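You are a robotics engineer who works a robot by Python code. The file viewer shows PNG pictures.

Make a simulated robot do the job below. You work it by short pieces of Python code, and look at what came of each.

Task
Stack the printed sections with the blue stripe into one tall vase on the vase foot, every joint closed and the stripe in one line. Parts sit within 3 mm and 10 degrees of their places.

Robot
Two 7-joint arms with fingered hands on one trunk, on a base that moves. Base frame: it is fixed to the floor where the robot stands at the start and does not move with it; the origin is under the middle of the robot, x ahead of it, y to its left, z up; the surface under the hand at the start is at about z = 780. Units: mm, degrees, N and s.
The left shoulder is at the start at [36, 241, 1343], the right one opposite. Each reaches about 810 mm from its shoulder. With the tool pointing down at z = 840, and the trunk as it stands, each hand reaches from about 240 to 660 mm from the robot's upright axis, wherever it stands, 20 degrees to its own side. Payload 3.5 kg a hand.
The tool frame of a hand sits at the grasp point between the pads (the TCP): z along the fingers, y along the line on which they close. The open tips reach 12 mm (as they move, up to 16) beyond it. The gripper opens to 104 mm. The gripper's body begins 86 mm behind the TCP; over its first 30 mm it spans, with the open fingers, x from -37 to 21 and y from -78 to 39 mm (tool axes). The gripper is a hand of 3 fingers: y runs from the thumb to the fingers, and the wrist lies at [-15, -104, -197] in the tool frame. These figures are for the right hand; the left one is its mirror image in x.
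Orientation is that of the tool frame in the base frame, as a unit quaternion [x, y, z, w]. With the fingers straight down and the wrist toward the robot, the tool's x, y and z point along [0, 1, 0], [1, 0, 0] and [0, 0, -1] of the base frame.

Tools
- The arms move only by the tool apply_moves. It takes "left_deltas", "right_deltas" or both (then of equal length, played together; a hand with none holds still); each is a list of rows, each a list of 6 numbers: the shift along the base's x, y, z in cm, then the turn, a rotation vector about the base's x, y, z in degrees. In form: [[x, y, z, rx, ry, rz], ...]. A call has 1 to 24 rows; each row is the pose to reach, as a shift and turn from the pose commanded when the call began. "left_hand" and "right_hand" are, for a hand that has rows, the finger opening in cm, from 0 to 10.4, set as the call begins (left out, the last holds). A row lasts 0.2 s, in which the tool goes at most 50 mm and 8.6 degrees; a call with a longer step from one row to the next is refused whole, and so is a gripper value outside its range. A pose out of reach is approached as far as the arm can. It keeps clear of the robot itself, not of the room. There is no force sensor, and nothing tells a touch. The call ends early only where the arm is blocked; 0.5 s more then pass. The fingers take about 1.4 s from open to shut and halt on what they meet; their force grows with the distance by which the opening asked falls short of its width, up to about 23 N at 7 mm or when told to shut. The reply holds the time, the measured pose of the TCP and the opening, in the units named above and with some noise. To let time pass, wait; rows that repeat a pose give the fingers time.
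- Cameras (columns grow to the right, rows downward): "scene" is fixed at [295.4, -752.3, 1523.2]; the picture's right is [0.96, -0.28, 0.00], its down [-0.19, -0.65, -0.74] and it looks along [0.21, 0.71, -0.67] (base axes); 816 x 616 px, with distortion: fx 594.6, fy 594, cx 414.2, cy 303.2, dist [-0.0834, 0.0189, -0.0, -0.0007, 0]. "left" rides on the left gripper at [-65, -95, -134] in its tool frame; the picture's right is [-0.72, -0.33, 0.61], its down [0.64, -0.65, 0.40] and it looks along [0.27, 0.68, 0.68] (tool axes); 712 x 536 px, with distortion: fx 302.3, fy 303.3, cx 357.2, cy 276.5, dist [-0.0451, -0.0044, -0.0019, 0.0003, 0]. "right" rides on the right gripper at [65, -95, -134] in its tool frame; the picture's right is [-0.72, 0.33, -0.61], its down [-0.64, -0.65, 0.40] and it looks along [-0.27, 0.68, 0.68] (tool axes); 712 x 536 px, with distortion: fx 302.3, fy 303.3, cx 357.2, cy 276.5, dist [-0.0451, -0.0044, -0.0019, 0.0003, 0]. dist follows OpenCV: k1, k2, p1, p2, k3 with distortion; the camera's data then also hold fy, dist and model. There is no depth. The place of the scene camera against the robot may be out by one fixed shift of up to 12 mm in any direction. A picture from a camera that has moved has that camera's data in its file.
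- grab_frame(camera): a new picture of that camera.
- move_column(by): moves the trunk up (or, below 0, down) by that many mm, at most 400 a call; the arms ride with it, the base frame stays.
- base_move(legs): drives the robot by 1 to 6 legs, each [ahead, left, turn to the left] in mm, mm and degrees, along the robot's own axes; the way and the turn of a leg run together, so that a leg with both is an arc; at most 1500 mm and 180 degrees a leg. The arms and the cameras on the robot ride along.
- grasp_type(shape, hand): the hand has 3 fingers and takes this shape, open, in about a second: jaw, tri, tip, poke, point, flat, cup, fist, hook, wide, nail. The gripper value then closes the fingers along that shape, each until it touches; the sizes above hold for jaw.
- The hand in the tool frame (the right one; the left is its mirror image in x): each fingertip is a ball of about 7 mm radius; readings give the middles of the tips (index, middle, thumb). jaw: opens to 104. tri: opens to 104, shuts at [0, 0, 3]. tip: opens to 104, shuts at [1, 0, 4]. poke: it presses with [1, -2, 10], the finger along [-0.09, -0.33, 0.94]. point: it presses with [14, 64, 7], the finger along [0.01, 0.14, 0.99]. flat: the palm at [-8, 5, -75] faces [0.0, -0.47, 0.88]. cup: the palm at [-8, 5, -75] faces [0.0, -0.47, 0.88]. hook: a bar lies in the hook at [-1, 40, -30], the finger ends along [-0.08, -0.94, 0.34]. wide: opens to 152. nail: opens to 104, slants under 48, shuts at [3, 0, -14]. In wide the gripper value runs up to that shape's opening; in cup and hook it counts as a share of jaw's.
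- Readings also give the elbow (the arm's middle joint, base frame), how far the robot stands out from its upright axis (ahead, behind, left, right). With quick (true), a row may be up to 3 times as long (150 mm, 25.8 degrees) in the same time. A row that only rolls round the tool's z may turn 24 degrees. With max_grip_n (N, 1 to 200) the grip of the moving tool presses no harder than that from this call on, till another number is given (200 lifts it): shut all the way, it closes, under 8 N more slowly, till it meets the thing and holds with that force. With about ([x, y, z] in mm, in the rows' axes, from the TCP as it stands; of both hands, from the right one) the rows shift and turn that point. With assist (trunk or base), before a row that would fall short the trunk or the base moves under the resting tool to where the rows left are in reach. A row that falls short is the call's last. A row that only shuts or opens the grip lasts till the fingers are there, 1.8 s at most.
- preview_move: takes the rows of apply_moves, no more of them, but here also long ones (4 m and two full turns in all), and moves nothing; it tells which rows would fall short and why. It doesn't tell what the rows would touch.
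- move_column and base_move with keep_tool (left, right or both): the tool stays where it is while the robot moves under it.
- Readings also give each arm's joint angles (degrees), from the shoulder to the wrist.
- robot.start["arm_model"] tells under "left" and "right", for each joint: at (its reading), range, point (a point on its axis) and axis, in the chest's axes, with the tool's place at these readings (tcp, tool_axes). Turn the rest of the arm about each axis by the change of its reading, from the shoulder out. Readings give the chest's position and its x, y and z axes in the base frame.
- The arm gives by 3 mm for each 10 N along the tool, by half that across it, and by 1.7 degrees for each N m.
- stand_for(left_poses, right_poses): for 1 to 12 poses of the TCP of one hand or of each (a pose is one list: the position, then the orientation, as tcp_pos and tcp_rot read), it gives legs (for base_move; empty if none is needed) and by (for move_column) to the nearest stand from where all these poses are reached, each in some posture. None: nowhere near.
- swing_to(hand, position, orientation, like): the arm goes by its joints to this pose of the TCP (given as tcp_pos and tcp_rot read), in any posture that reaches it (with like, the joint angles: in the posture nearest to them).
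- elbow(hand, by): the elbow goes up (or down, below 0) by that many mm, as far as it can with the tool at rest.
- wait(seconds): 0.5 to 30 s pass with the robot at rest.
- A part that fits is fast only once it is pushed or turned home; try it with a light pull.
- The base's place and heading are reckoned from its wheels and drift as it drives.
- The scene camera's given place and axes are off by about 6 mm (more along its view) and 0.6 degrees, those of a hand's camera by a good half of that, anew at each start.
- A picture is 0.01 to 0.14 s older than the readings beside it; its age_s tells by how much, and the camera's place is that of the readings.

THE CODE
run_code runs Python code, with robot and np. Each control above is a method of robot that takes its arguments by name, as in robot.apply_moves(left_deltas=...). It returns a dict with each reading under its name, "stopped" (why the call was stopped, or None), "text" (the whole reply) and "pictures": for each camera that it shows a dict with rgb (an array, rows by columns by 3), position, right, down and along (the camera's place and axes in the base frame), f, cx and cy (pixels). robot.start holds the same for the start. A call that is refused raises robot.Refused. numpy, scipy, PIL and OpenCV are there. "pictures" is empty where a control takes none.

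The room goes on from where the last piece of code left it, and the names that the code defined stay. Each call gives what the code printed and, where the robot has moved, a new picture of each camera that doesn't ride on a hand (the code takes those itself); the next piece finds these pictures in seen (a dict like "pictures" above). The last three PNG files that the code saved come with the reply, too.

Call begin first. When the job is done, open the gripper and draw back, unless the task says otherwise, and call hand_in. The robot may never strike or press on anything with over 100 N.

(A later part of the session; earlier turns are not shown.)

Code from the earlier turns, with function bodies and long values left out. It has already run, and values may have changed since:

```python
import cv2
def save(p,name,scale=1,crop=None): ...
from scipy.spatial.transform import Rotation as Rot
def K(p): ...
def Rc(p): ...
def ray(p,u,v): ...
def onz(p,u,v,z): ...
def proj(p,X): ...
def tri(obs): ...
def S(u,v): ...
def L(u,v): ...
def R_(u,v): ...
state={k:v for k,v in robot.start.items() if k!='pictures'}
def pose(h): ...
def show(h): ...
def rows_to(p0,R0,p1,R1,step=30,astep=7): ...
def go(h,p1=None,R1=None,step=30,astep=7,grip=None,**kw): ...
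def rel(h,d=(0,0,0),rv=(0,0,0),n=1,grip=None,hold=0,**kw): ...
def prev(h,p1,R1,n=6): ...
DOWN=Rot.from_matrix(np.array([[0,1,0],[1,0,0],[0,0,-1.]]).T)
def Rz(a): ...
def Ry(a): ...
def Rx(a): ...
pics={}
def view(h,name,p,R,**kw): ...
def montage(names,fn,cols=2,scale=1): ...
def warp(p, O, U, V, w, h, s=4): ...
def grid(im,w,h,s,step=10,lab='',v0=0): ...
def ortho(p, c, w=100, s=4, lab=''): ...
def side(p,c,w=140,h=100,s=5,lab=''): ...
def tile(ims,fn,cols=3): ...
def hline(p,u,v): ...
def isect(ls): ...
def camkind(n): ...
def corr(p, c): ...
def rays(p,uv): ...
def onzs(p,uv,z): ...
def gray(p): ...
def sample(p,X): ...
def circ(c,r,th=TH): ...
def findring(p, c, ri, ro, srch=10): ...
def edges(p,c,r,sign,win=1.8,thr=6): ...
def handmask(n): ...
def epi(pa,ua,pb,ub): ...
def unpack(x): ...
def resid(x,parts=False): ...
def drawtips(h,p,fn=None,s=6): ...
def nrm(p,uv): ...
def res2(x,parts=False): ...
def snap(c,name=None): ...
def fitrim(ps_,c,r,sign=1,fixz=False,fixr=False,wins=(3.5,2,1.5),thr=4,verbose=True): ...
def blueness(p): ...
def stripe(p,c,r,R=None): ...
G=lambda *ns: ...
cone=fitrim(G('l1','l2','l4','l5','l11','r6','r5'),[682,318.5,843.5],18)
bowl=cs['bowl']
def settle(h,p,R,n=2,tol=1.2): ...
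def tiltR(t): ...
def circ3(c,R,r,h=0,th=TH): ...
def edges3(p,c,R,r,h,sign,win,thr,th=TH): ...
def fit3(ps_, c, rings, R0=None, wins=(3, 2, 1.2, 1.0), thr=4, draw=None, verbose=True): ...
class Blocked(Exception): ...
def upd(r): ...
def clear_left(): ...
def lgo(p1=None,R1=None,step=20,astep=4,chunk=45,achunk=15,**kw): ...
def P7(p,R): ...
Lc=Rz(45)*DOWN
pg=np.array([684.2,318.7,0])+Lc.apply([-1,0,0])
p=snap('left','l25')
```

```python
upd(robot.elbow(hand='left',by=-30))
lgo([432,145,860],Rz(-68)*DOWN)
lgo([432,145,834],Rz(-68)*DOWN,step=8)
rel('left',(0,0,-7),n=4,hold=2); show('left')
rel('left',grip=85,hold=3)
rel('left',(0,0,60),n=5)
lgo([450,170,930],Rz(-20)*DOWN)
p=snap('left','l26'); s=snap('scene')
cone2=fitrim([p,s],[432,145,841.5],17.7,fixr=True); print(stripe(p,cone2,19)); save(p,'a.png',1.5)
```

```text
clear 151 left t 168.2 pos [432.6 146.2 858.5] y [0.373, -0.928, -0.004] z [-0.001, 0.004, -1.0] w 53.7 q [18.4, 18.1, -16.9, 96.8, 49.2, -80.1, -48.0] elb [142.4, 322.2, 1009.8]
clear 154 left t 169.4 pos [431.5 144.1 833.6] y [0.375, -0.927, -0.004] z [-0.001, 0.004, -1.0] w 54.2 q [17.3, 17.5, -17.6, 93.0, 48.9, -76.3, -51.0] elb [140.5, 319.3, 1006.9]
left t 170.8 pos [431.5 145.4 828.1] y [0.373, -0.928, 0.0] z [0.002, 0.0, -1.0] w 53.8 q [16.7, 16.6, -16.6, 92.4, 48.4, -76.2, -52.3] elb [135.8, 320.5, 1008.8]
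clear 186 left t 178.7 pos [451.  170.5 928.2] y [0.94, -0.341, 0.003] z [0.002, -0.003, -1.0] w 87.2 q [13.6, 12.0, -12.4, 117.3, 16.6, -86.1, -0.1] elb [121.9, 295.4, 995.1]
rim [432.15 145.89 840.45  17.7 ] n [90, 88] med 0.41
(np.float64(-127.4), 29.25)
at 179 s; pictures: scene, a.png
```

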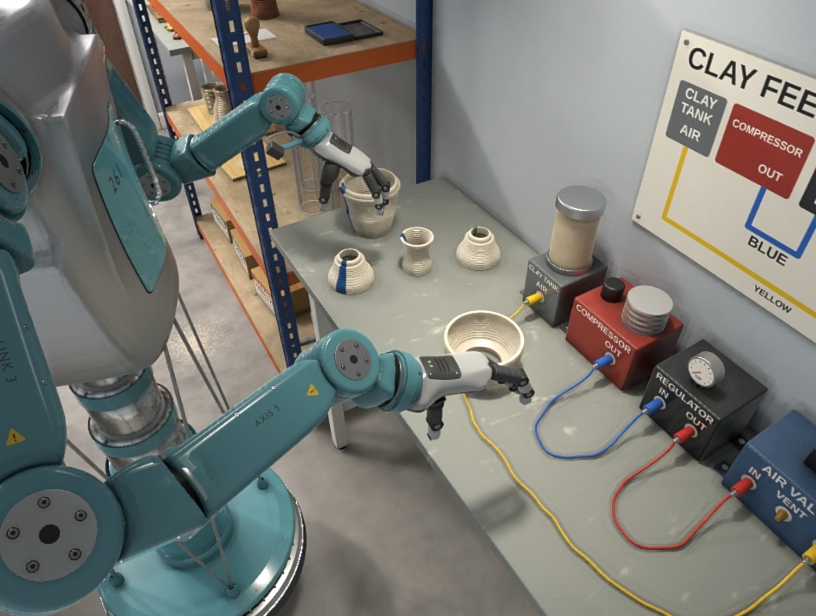

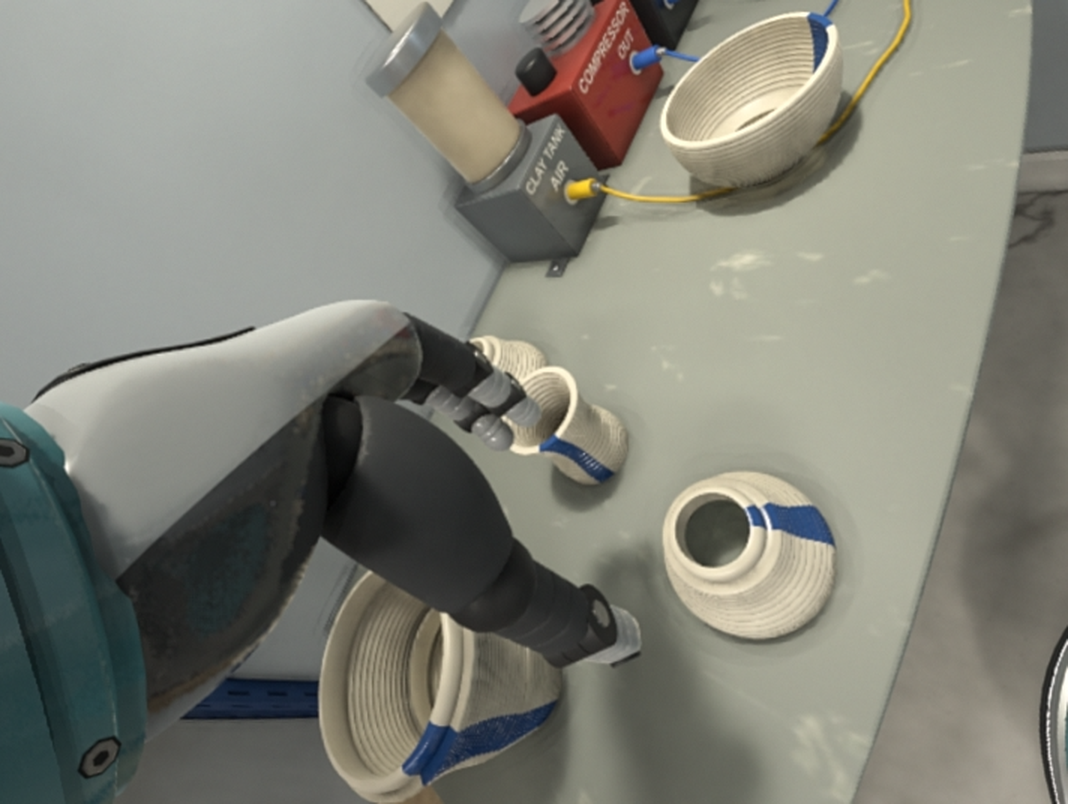

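```python
def frame(y,z):
    y=np.array(y,float);z=np.array(z,float);z/=np.linalg.norm(z);y-=z*(y@z);y/=np.linalg.norm(y)
    return Rot.from_matrix(np.c_[np.cross(y,z),y,z])
def HO(phi,rho):
    f=np.radians(phi);r=np.radians(rho); a=np.array([np.sin(f),np.cos(f),0]);h=np.array([np.cos(f),-np.sin(f),0]);Z=np.array([0,0,1.])
    return a,frame(h*np.cos(r)-Z*np.sin(r),a),frame(h*np.sin(r)+Z*np.cos(r),-a)
lgo([440,220,1000],Rz(-10)*DOWN)
Rb=Rz(-20)*DOWN
go('right',[560,-200,940],Rb); show('right')
for phi,rho in [(15,90),(15,70),(30,75),(15,50),(0,70)]:
    a,Rr,Rl=HO(phi,rho); print('--',phi,rho)
    s0=np.array([np.cos(np.radians(-125.7)),np.sin(np.radians(-125.7)),0]); s=(DOWN*Rl.inv()*Rr*Rb.inv()).apply(s0); print('stripe',np.degrees(np.arctan2(s[1],s[0])))
    prev('right',[500,-90,960],Rr,12); prev('left',np.array([500,-90,960])+80*a,Rl,12)
```

```text
clear 162 left t 180.7 pos [ 442.2  222.8 1002.1] y [0.985, -0.17, -0.002] z [-0.001, 0.01, -1.0] w 87.2 q [18.7, 14.4, -5.8, 127.7, 16.9, -102.3, 6.7] elb [146.8, 311.0, 1008.9]
right t 182.1 pos [ 557.3 -199.   937.9] y [0.938, -0.346, -0.001] z [-0.002, -0.001, -1.0] w 99.3 q [44.2, 25.4, -45.3, 93.2, 12.7, -87.1, 60.1] elb [241.3, -351.1, 1080.2]
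-- 15 90
stripe -164.3
every row is in reach
right fingertips at the last pose, as now bent (base frame): [[509.0, -89.0, 902.0], [493.0, -84.0, 902.0], [502.0, -90.0, 1021.0]]
every row is in reach
left fingertips at the last pose, as now bent (base frame): [[566.0, -31.0, 964.0], [566.0, -31.0, 947.0], [470.0, -4.0, 957.0]]
-- 15 70
stripe -164.30000000000004
every row is in reach
right fingertips at the last pose, as now bent (base frame): [[528.0, -95.0, 908.0], [513.0, -89.0, 902.0], [483.0, -84.0, 1018.0]]
every row is in reach
left fingertips at the last pose, as now bent (base frame): [[561.0, -30.0, 980.0], [567.0, -31.0, 964.0], [473.0, -5.0, 940.0]]
-- 30 75
stripe -164.3
every row is in reach
right fingertips at the last pose, as now bent (base frame): [[522.0, -99.0, 906.0], [508.0, -90.0, 901.0], [489.0, -82.0, 1019.0]]
left hand would fall short: row 11, 12 (row 11: the arm is stretched; short by 10.0 mm and 3.0 degrees; the last pose is in reach with the trunk moved by -150.0 mm; with assist the robot looks for a place from which the rows are in reach)
left fingertips at the last pose, as now bent (base frame): [[577.0, -49.0, 976.0], [581.0, -51.0, 960.0], [495.0, 0.0, 944.0]]
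-- 15 50
stripe -164.3
every row is in reach
right fingertips at the last pose, as now bent (base frame): [[544.0, -99.0, 920.0], [532.0, -95.0, 909.0], [465.0, -80.0, 1007.0]]
left hand would fall short: row 12 (row 12: the arm is stretched; short by 18.0 mm and 7.0 degrees; the last pose is in reach with the trunk moved by -100.0 mm; with assist the robot looks for a place from which the rows are in reach)
left fingertips at the last pose, as now bent (base frame): [[551.0, -27.0, 994.0], [562.0, -30.0, 981.0], [482.0, -7.0, 925.0]]
-- 0 70
stripe -164.30000000000004
every row is in reach
right fingertips at the last pose, as now bent (base frame): [[528.0, -88.0, 908.0], [512.0, -87.0, 902.0], [482.0, -90.0, 1018.0]]
every row is in reach
left fingertips at the last pose, as now bent (base frame): [[543.0, -16.0, 980.0], [549.0, -16.0, 964.0], [451.0, -14.0, 940.0]]
at 182 s; pictures: scene
```

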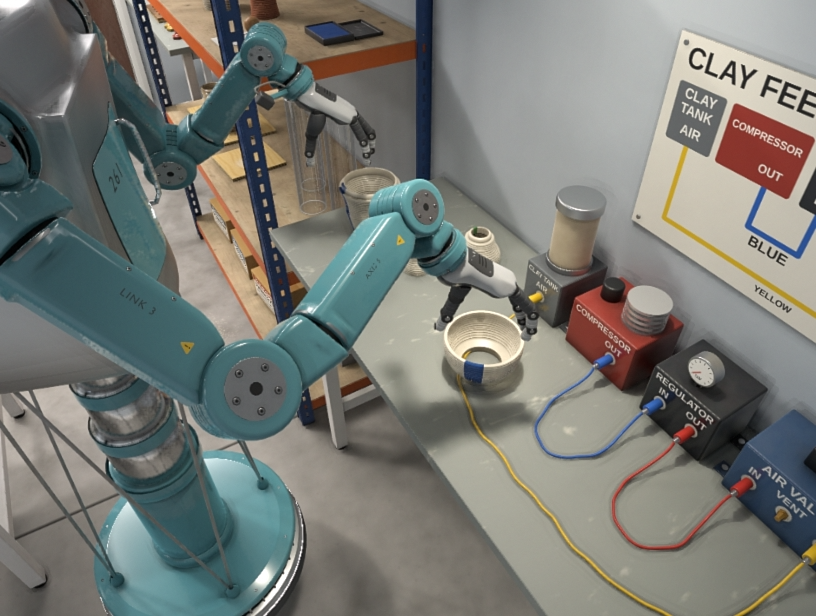

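```python
upd(robot.grasp_type(shape='wide',hand='right')); upd(robot.grasp_type(shape='wide',hand='left'))
upd(robot.move_column(by=-40,keep_tool='both'))
aH,RrH,RlH=HO(10,85); H=np.array([490,-100,975.])
go('right',H,RrH,astep=6); show('right')
lgo([470,60,1010],Rz(-10)*Rx(-35)*DOWN)
lgo(H+80*aH,RlH,astep=6)
s=snap('scene'); save(s,'a.png',2,(200,80,650,450))
```

```text
right t 189.5 pos [490.4 -99.8 973.1] y [0.088, -0.013, -0.996] z [0.176, 0.984, 0.002] w 152.1 q [23.5, 12.0, -1.7, 100.4, 63.3, -93.2, 116.3] elb [174.2, -306.6, 972.7]
clear 169 left t 193.6 pos [ 469.6   61.8 1010.4] y [0.985, -0.174, 0.006] z [-0.095, -0.567, -0.818] w 151.6 q [28.5, 11.6, -15.7, 118.9, 38.4, -88.2, 36.2] elb [195.4, 291.1, 978.9]
clear 193 left t 197.6 pos [502.4 -21.5 975.2] y [0.98, -0.173, 0.097] z [-0.174, -0.985, 0.004] w 151.6 q [23.0, 8.6, -21.4, 79.0, 106.4, -44.1, -4.4] elb [168.3, 273.3, 967.1]
at 198 s; pictures: scene, a.png
```

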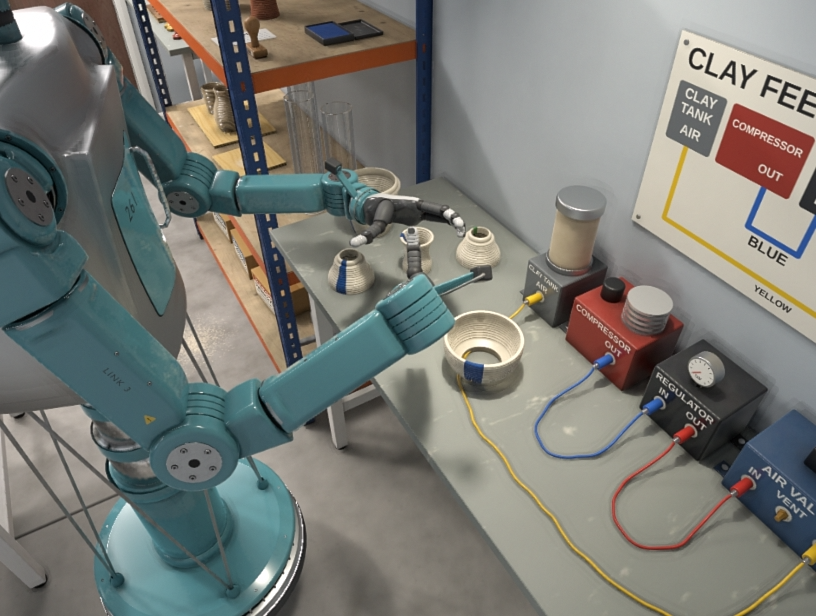

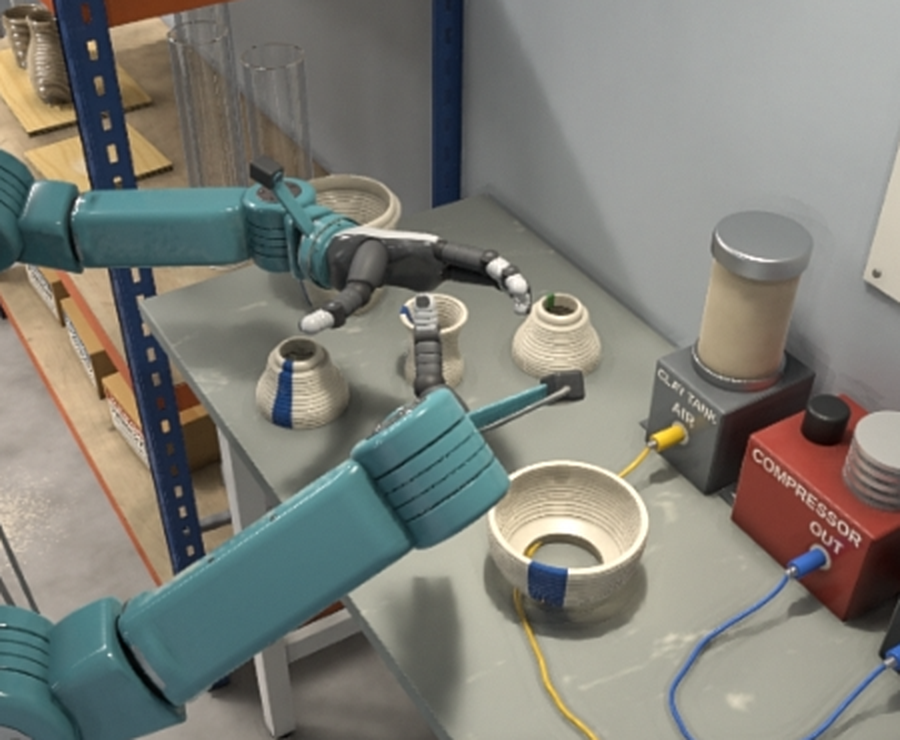

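```python
prev('left',H+0*aH,RlH,8)
go('left',H+2*aH,RlH,step=12); show('left')
p=snap('left','l27'); q=snap('right','r21'); montage(['l27','r21'],'a.png',2,1.1)
go('left',H+85*aH+[0,0,15],RlH,step=20)
# park left higher and farther back
lgo([470,70,1020],Rz(-10)*Rx(-45)*DOWN)
Rb=Rz(-30)*DOWN
go('right',[540,-170,960],Rb,astep=6)
view('right','r22',[591,-139,910],Rb)
print(fitrim(G('r22'),bowl[:3],bowl[4],sign=-1,fixz=True),stripe(pics['r22'],bowl,61))
```

```text
every row is in reach
left fingertips at the last pose, as now bent (base frame): [[574.0, -101.0, 988.0], [575.0, -103.0, 971.0], [410.0, -72.0, 969.0]]
left t 199.5 pos [491.1 -98.8 975.6] y [0.981, -0.173, 0.084] z [-0.174, -0.985, 0.001] w 151.6 q [23.9, 2.0, -28.6, 77.9, 101.1, -35.7, -2.7] elb [174.6, 236.6, 964.1]
elbow lowered [161.5, 292.9, 965.5]
elbow lowered [166.5, 271.3, 962.6]
clear 160 left t 207.3 pos [ 470.7   69.  1020.5] y [0.985, -0.172, -0.0] z [-0.122, -0.698, -0.705] w 151.6 q [25.8, 13.0, -10.1, 117.3, 48.4, -83.3, 36.0] elb [183.1, 302.9, 976.2]
right t 213.0 pos [ 590.2 -140.1  909.4] y [0.865, -0.502, 0.004] z [0.001, -0.006, -1.0] w 152.1 q [58.6, 16.2, -59.1, 80.5, 14.7, -92.6, 77.0] elb [301.9, -301.7, 1078.7]
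rim [ 590.98 -138.06  849.59   63.15] n [73] med 0.19
[ 590.98 -138.06  849.59   63.15] (np.float64(-131.4), 40.75)
at 213 s; pictures: scene, a.png
```

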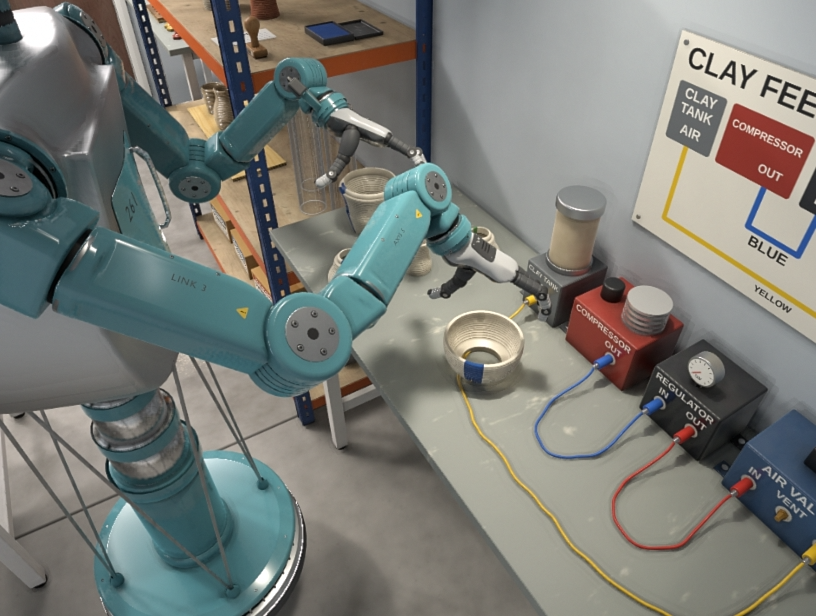

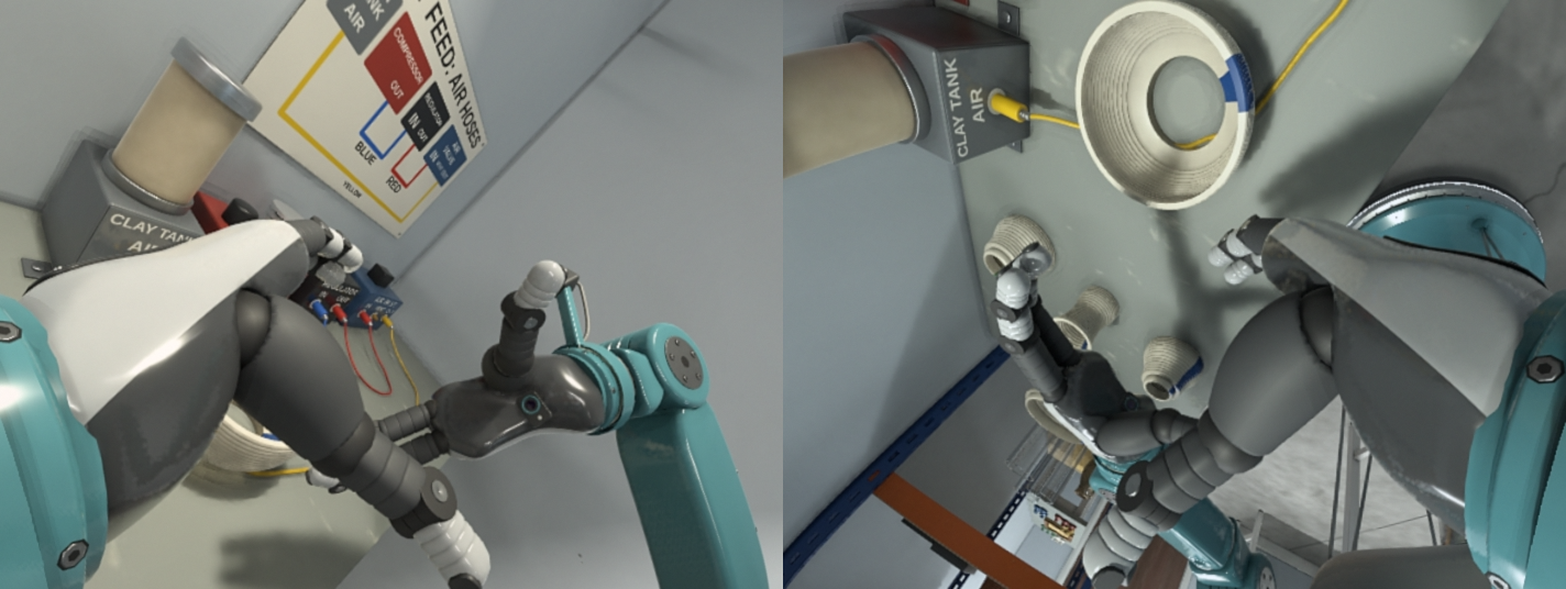

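```python
pg=np.array([591,-138.7,0])+Rb.apply([1.2,0,0])
go('right',pg+[0,0,865],Rb,step=15); go('right',pg+[0,0,835.5],Rb,step=8); show('right')
rel('right',grip=136,hold=1)
rel('right',grip=100,hold=6,max_grip_n=22); show('right'); print(state['right_fingertips'])
BR=[(58.43,0,1),(63.58,0,-1)]
p=snap('right','r23'); fit3([p],bowl,BR)
rel('right',(0,0,20),n=5,hold=4); show('right'); print(state['right_fingertips'])
p=snap('right','r24'); q=snap('left','l28'); c,R=fit3([p],bowl[:3]+[0,0,19],BR,draw='b.png')
montage(['r24','l28'],'a.png',2,1.1)
```

```text
right t 215.2 pos [ 590.3 -138.3  834.8] y [0.865, -0.502, 0.001] z [0.002, 0.001, -1.0] w 152.1 q [53.4, 13.3, -60.9, 70.5, 10.0, -81.7, 79.5] elb [288.1, -285.1, 1053.8]
right t 218.7 pos [ 592.5 -137.   836.5] y [0.864, -0.504, 0.008] z [0.008, -0.002, -1.0] w 126.0 q [53.4, 13.4, -61.0, 70.8, 9.6, -81.8, 79.7] elb [285.5, -286.9, 1055.2]
[[5.8, 70.4, -3.6], [-11.7, 69.9, -2.5], [-0.1, -67.3, -4.6]]
fit3 c [ 591.37 -138.64  850.43] axis [-0.008, -0.002, 1.0] n [52, 54] med 0.23
right t 220.6 pos [ 590.3 -137.8  855.1] y [0.865, -0.502, -0.003] z [-0.003, 0.001, -1.0] w 125.9 q [55.3, 14.5, -61.2, 73.6, 12.3, -84.8, 79.2] elb [290.1, -292.9, 1060.4]
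[[7.0, 68.6, -3.9], [-11.2, 68.6, -1.5], [1.3, -68.1, -3.4]]
fit3 c [ 591.71 -139.43  868.95] axis [0.01, -0.016, 1.0] n [52, 55] med 0.18
at 221 s; pictures: scene, b.png, a.png
```

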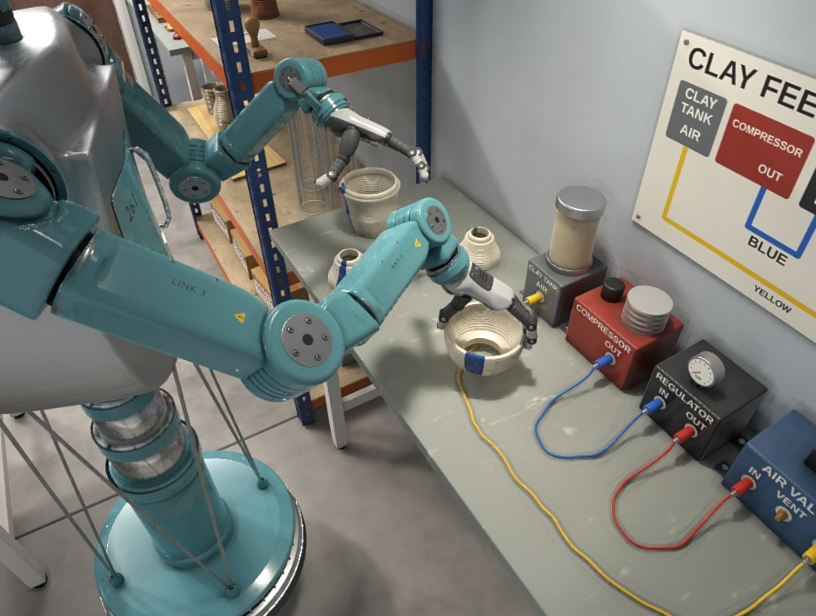

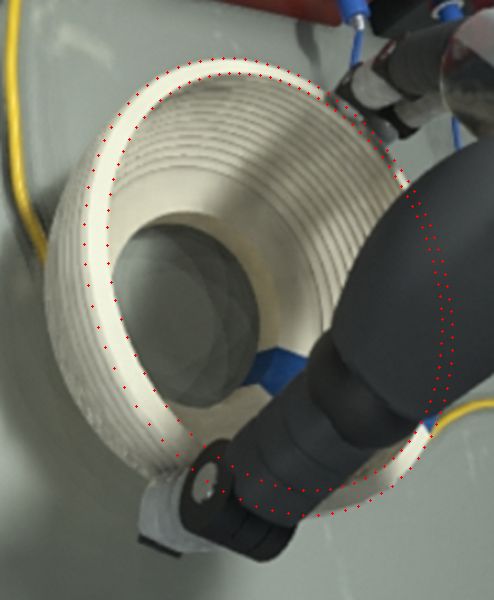

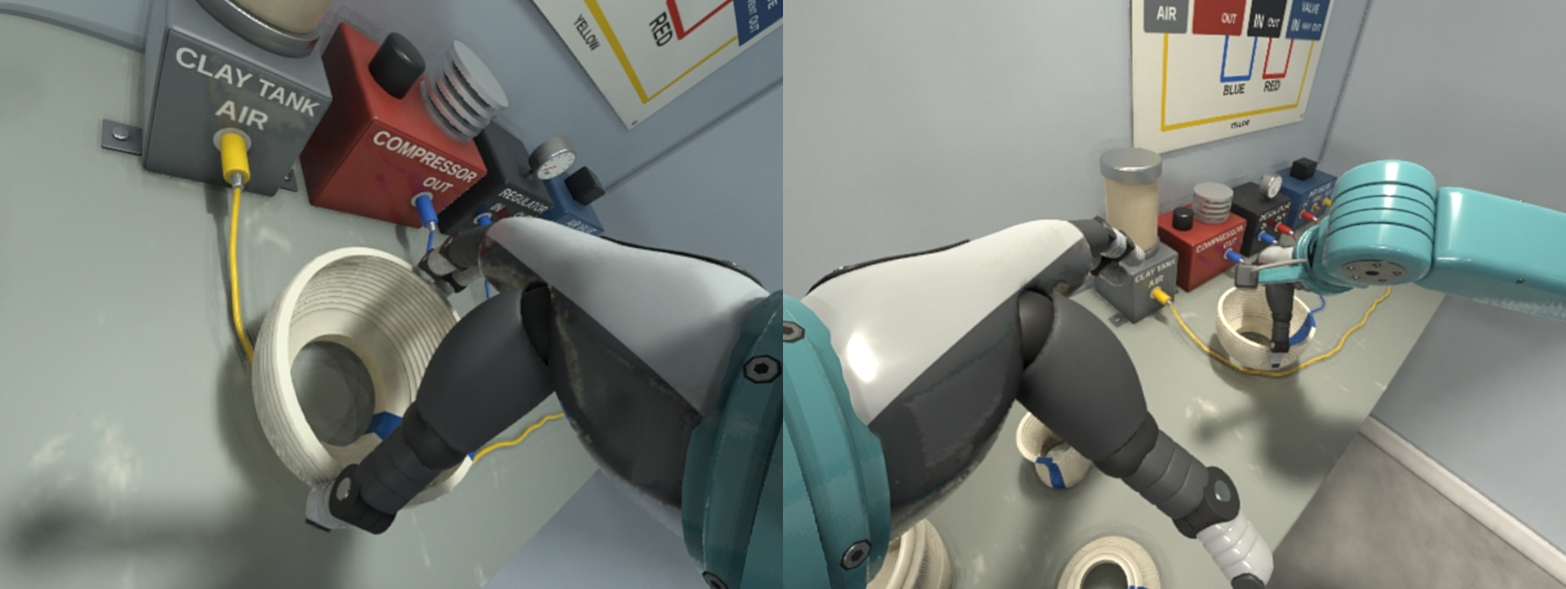

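```python
def inhand(h,c,R):
    t,Rt=pose(h); return Rt.inv().apply(c-t),Rt.inv()*R
def fromhand(h,ct,Rt_):
    t,Rt=pose(h); return t+Rt.apply(ct),Rt*Rt_
bt,bR=inhand('right',c,R); print(bt,bR.apply([0,0,1]))
go('right',[560,-125,885],Rb,step=12)
go('right',[525,-110,885],Rz(-45)*DOWN,step=12,astep=3)
_,R0=pose('right'); rv=(RrH*R0.inv()).as_rotvec()
for k in (1,2,3):
    go('right',[525-10*k,-110,885+5*k],Rot.from_rotvec(rv*k/3)*R0,astep=3); show('right')
    p=snap('right'); c,R=fromhand('right',bt,bR); c,R=fit3([p],c,BR,R0=R,draw='b.png',verbose=False); b2,R2=inhand('right',c,R)
    print(b2,np.round(R2.apply([0,0,1]),3).tolist(),state['right_fingertips'])
    if np.degrees(np.arccos(-R2.apply([0,0,1])[2]))>7: print('slip'); break
    bt,bR=b2,R2
```

```text
[ -0.71   2.   -13.86] [-0.01  0.01 -1.  ]
right t 225.9 pos [ 512.3 -110.1  889.6] y [0.512, -0.722, -0.466] z [-0.074, 0.503, -0.861] w 125.9 q [42.5, 15.6, -38.4, 93.4, 24.6, -102.6, 99.9] elb [247.6, -303.2, 1019.9]
[ -1.44  -0.2  -13.72] [0.013, 0.0, -1.0] [[7.0, 68.6, -3.9], [-11.2, 68.6, -1.5], [-0.7, -67.4, -4.1]]
right t 228.7 pos [ 505.4 -109.4  895.1] y [0.27, -0.468, -0.842] z [-0.007, 0.873, -0.487] w 125.9 q [31.9, 16.3, -18.6, 92.7, 44.0, -94.1, 103.9] elb [209.5, -317.6, 994.4]
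[ -1.2    0.33 -13.64] [0.014, -0.003, -1.0] [[4.4, 67.3, -4.0], [-11.2, 68.6, -1.5], [-0.7, -67.4, -4.1]]
right t 231.3 pos [ 496.1 -110.7  898.6] y [0.091, -0.013, -0.996] z [0.171, 0.985, 0.002] w 125.7 q [20.7, 11.7, -1.7, 88.1, 62.9, -85.9, 102.8] elb [162.8, -306.1, 966.7]
[  0.73  -2.76 -15.27] [0.049, -0.009, -0.999] [[4.4, 67.3, -4.0], [-11.2, 68.6, -1.5], [-0.7, -67.4, -4.1]]
at 231 s; pictures: scene, b.png
```

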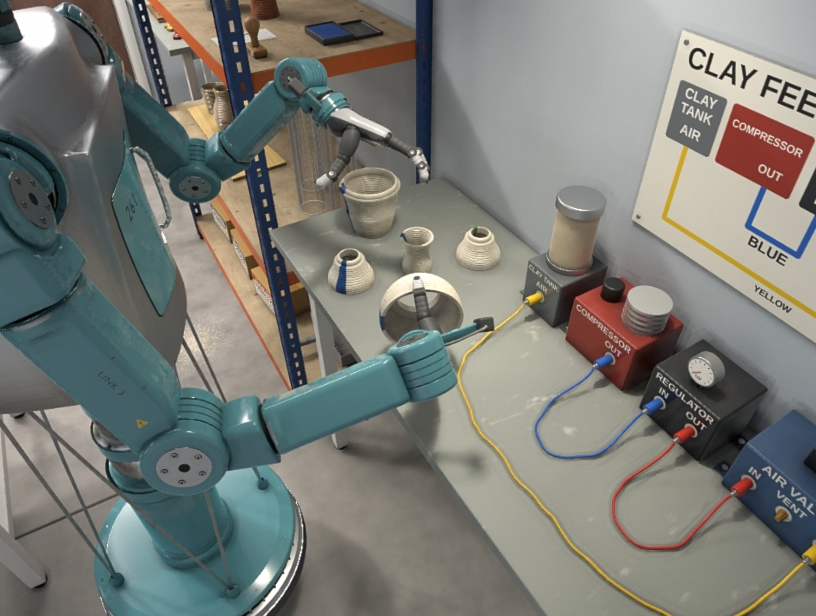

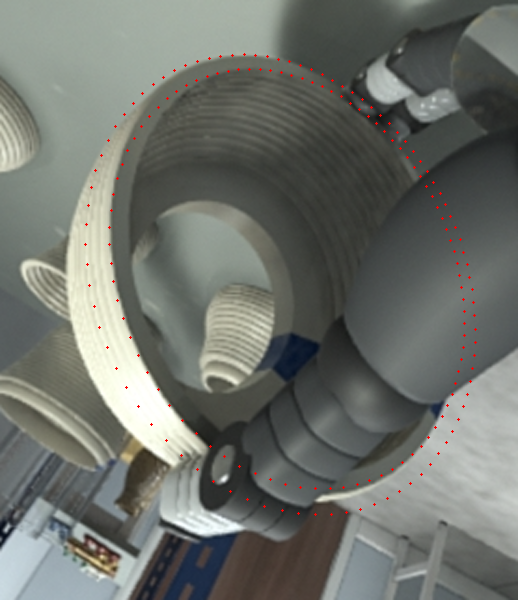

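```python
def overlay(p,c,R,rings,size=700,margin=22):
    rmax=max(r for r,h in rings); uv=np.vstack([proj(p,circ3(c,R,r+margin,h)) for r,h in rings]); lo=np.maximum(uv.min(0).astype(int),0); hi=uv.max(0).astype(int)
    crop=p['rgb'][lo[1]:hi[1],lo[0]:hi[0]]; s=size/max(crop.shape[:2]); im=cv2.resize(crop,None,fx=s,fy=s,interpolation=cv2.INTER_CUBIC)
    for r,h in rings:
        for u in proj(p,circ3(c,R,r,h)): cv2.circle(im,tuple(((u-lo+.5)*s).astype(int)),1,(255,0,0),-1)
    return im
bt=np.array([-1.2,0.3,-13.7]); bR=Rx(180)
go('right',H,RrH,step=12); show('right')
lgo(H+105*aH,RlH,astep=6)
c,R=fromhand('right',bt,bR); print(c,R.apply([0,0,1]))
p=snap('left','l29'); q=snap('right','r25'); s=snap('scene','s6')
tile([overlay(q,c,R,[(58.4,0),(63.6,0),(32.5,-69)]),overlay(p,c,R,[(63.6,0),(32.5,-69),(43,-59)]),overlay(s,c,R,[(58.4,0),(63.6,0)])],'a.png',3)
```

```text
right t 233.0 pos [491.1 -98.8 976.8] y [0.084, -0.013, -0.996] z [0.175, 0.985, 0.002] w 125.2 q [23.6, 12.1, -1.7, 100.7, 63.4, -93.6, 116.7] elb [175.6, -303.5, 971.6]
clear 187 left t 236.3 pos [507.7   4.9 973.2] y [0.982, -0.17, 0.083] z [-0.171, -0.985, 0.002] w 151.6 q [22.3, 8.4, -16.0, 78.4, 104.2, -49.2, -3.1] elb [169.0, 273.9, 966.1]
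[ 487.41 -112.1   976.54] [-0.17 -0.99 -0.  ]
at 236 s; pictures: scene
```

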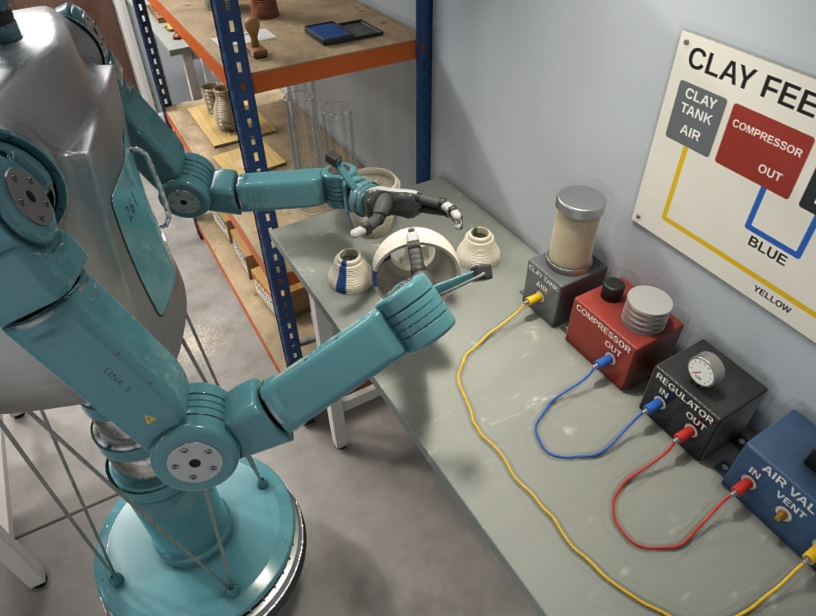

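View /workdir/runs/start0/a.png

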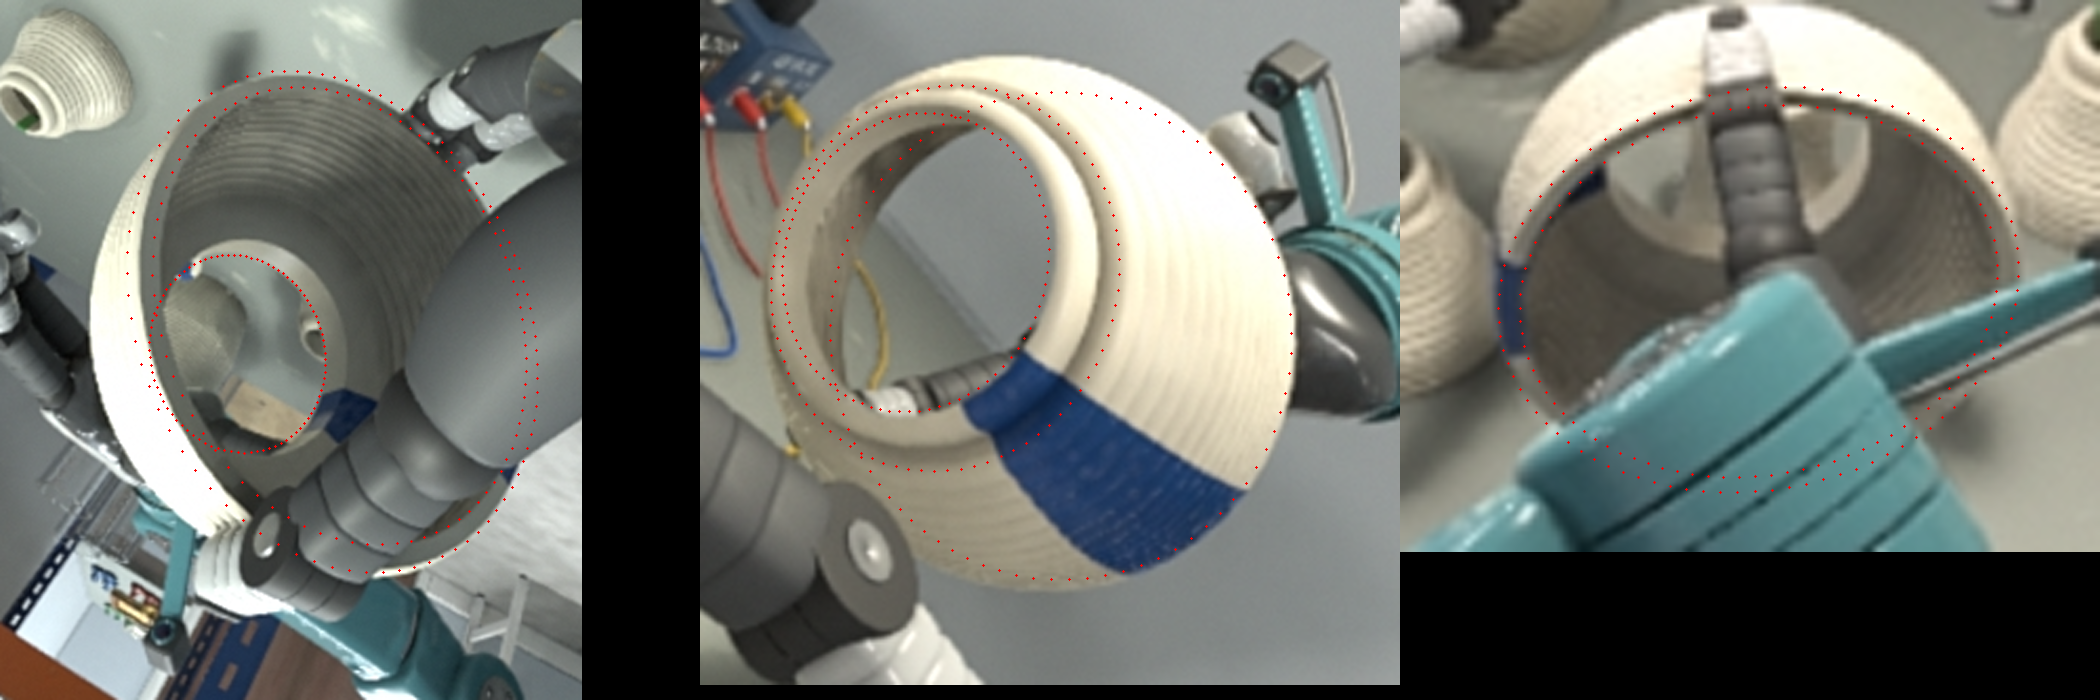

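```python
cn,Rn=fit3([p],c+R.apply([0,0,-69]),[(32.6,0,1)],R0=R,wins=(3,2,1.2),draw='b.png')
ax=cn-c; print(cn,np.linalg.norm(ax),ax/np.linalg.norm(ax))
cg=c+(ax/np.linalg.norm(ax))*22
pg=cg+RlH.apply([-1.2,0,0]); print(pg)
go('left',pg+30*aH,RlH,step=12); go('left',pg,RlH,step=6); show('left')
s=snap('scene'); p=snap('left','l30'); q=snap('right','r26'); montage(['l30','r26'],'c.png',2,1.1); save(s,'d.png',5,(330,170,500,320))
```

```text
fit3 c [502.69 -52.3  978.33] axis [-0.082, -0.996, -0.034] n [68] med 0.17
[502.69 -52.3  978.33] 61.75050620897843 [0.25 0.97 0.03]
[492.75 -90.77 978.37]
left t 239.3 pos [491.1 -90.3 978.3] y [0.981, -0.173, 0.09] z [-0.173, -0.985, -0.002] w 151.6 q [24.2, 4.2, -29.8, 79.0, 103.4, -34.8, -2.8] elb [176.3, 248.8, 965.4]
at 239 s; pictures: scene, b.png, c.png, d.png
```

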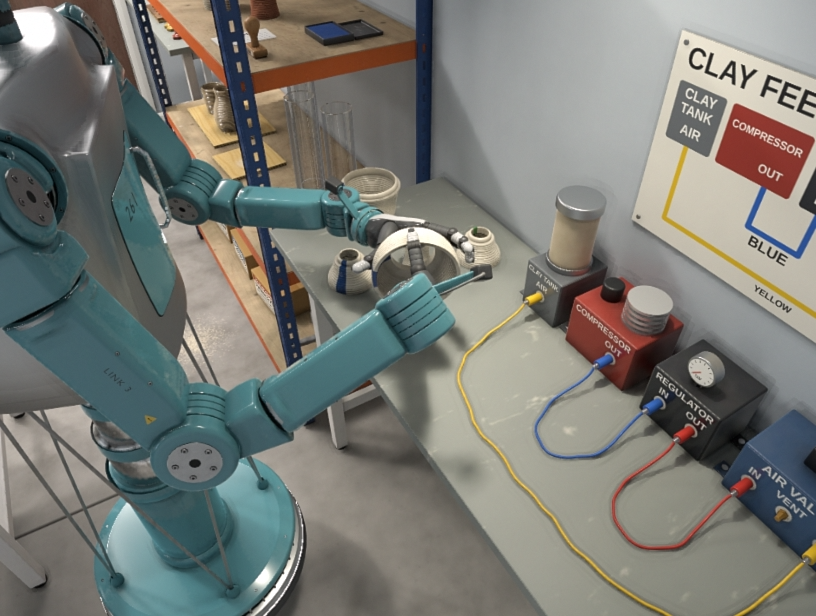

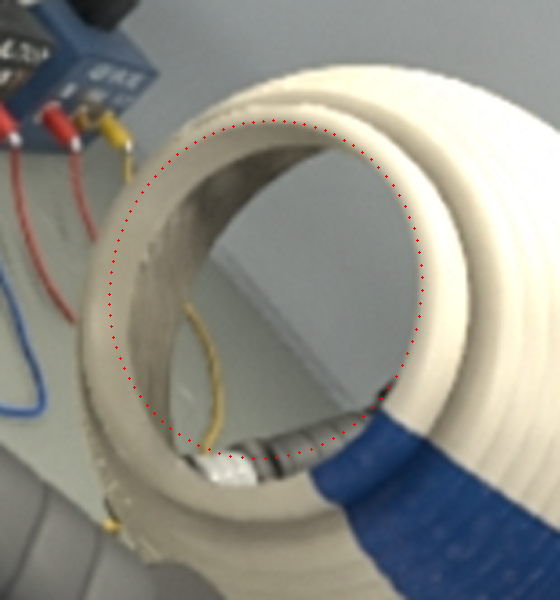

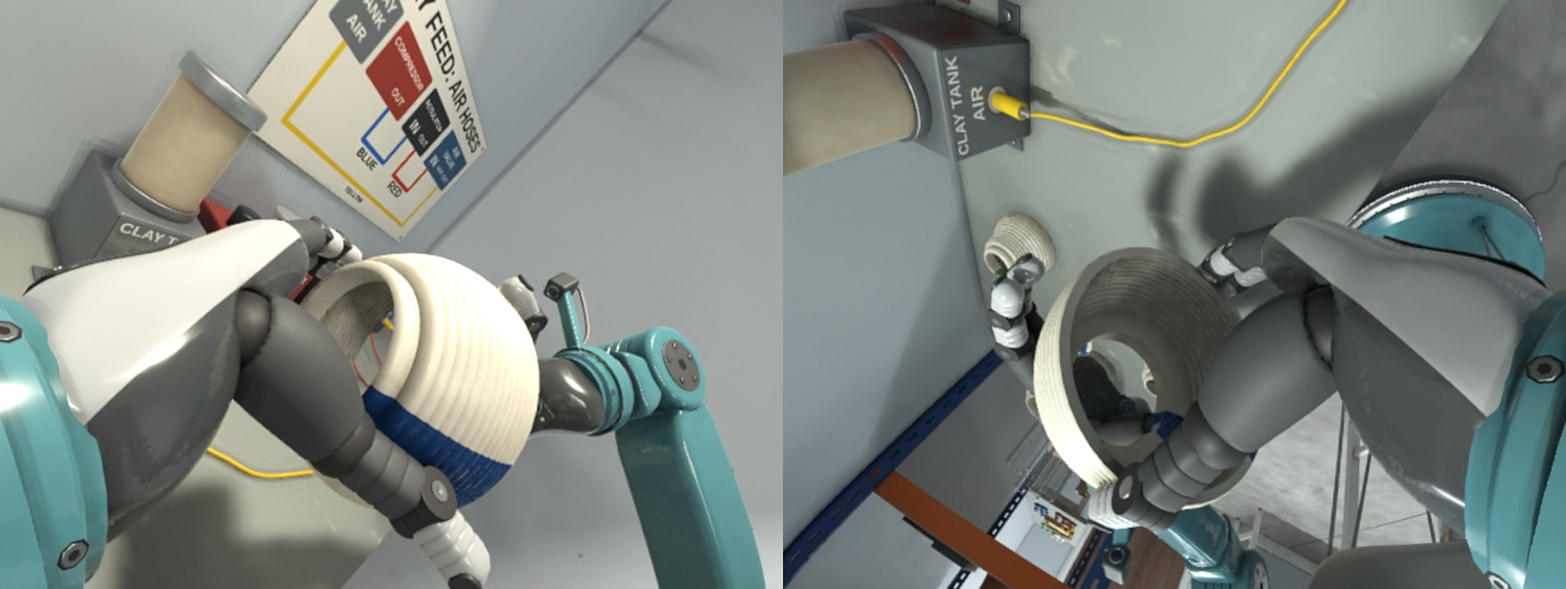

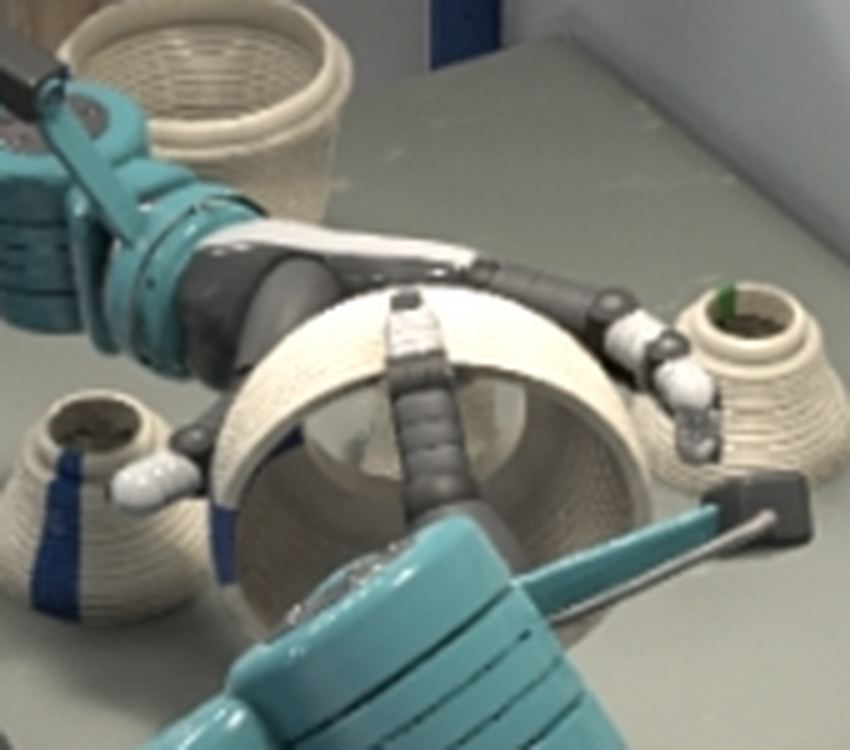

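```python
rel('left',grip=136,hold=1)
rel('left',grip=100,hold=8,max_grip_n=22); show('left'); print(state['left_fingertips']); show('right'); print(state['right_fingertips'])
s=snap('scene'); p=snap('left','l31'); q=snap('right','r27'); montage(['l31','r27'],'c.png',2,1.1); save(s,'d.png',5,(330,170,500,320))
```

```text
left t 244.4 pos [491.7 -88.6 978.2] y [0.982, -0.168, 0.091] z [-0.169, -0.986, -0.001] w 117.5 q [24.2, 4.2, -29.6, 79.0, 103.5, -34.8, -3.0] elb [176.3, 248.8, 965.4]
[[-7.0, 63.6, 0.5], [11.6, 65.3, -0.3], [0.0, -67.9, -2.9]]
right t 244.4 pos [489.6 -99.6 975.9] y [0.081, -0.01, -0.997] z [0.172, 0.985, 0.004] w 125.3 q [23.5, 12.1, -1.6, 100.7, 63.7, -93.6, 116.6] elb [170.8, -302.6, 970.8]
[[6.2, 67.6, -4.0], [-10.9, 67.6, -2.3], [-0.2, -68.2, -3.3]]
at 244 s; pictures: scene, c.png, d.png
```

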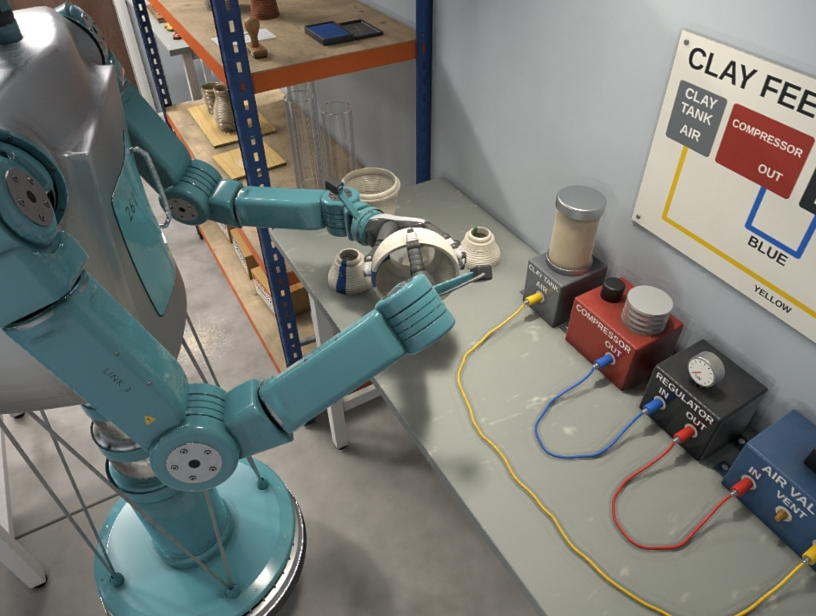

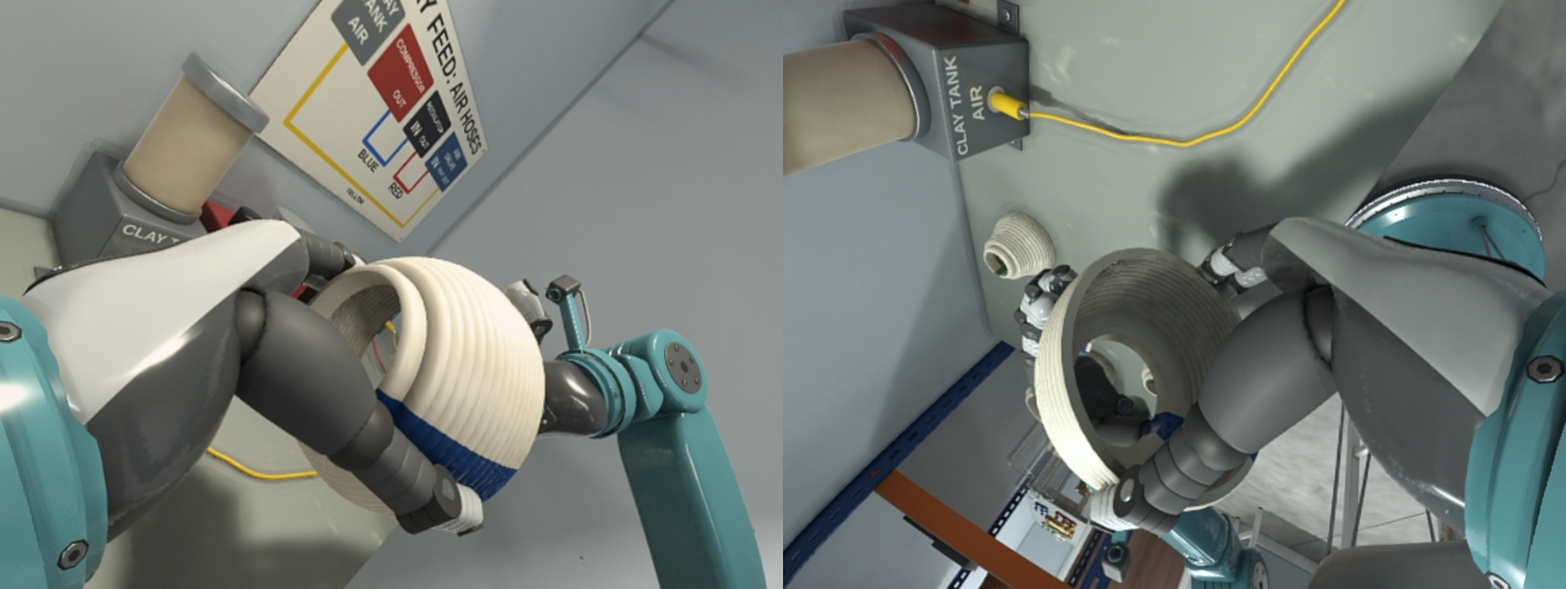

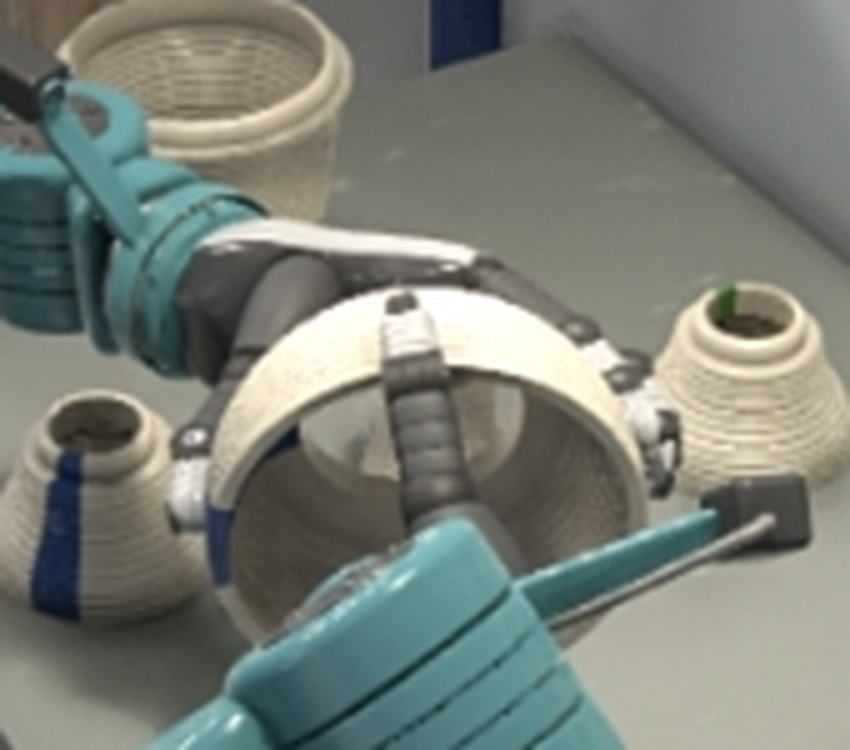

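```python
rel('right',grip=133,hold=3); upd(robot.wait(seconds=1.0))
show('left'); print(state['left_fingertips']); show('right'); print(state['right_fingertips'])
p=snap('left','l32'); upd(robot.wait(seconds=2.0)); p=snap('left','l33'); q=snap('right','r28'); show('left')
montage(['l31','l32','l33','r28'],'c.png',2,1.1)
```

```text
left t 247.3 pos [491.7 -89.6 977.8] y [0.981, -0.171, 0.09] z [-0.172, -0.985, 0.0] w 115.2 q [24.2, 4.2, -29.7, 79.0, 103.4, -34.8, -2.9] elb [177.4, 247.9, 965.2]
[[-5.0, 62.9, 0.3], [12.3, 64.7, 0.8], [-0.3, -69.9, -2.9]]
right t 247.3 pos [489.9 -98.4 976.5] y [0.086, -0.01, -0.996] z [0.173, 0.985, 0.005] w 131.2 q [23.5, 12.1, -1.7, 100.8, 63.5, -93.5, 116.6] elb [170.8, -302.6, 970.8]
[[5.1, 71.0, -5.5], [-12.4, 73.1, -5.4], [-0.5, -71.2, -6.9]]
left t 249.3 pos [491.5 -89.7 977.8] y [0.981, -0.173, 0.088] z [-0.174, -0.985, 0.0] w 116.0 q [24.2, 4.3, -29.8, 79.0, 103.3, -34.7, -2.8] elb [177.4, 247.9, 965.2]
at 249 s; pictures: scene, c.png
```

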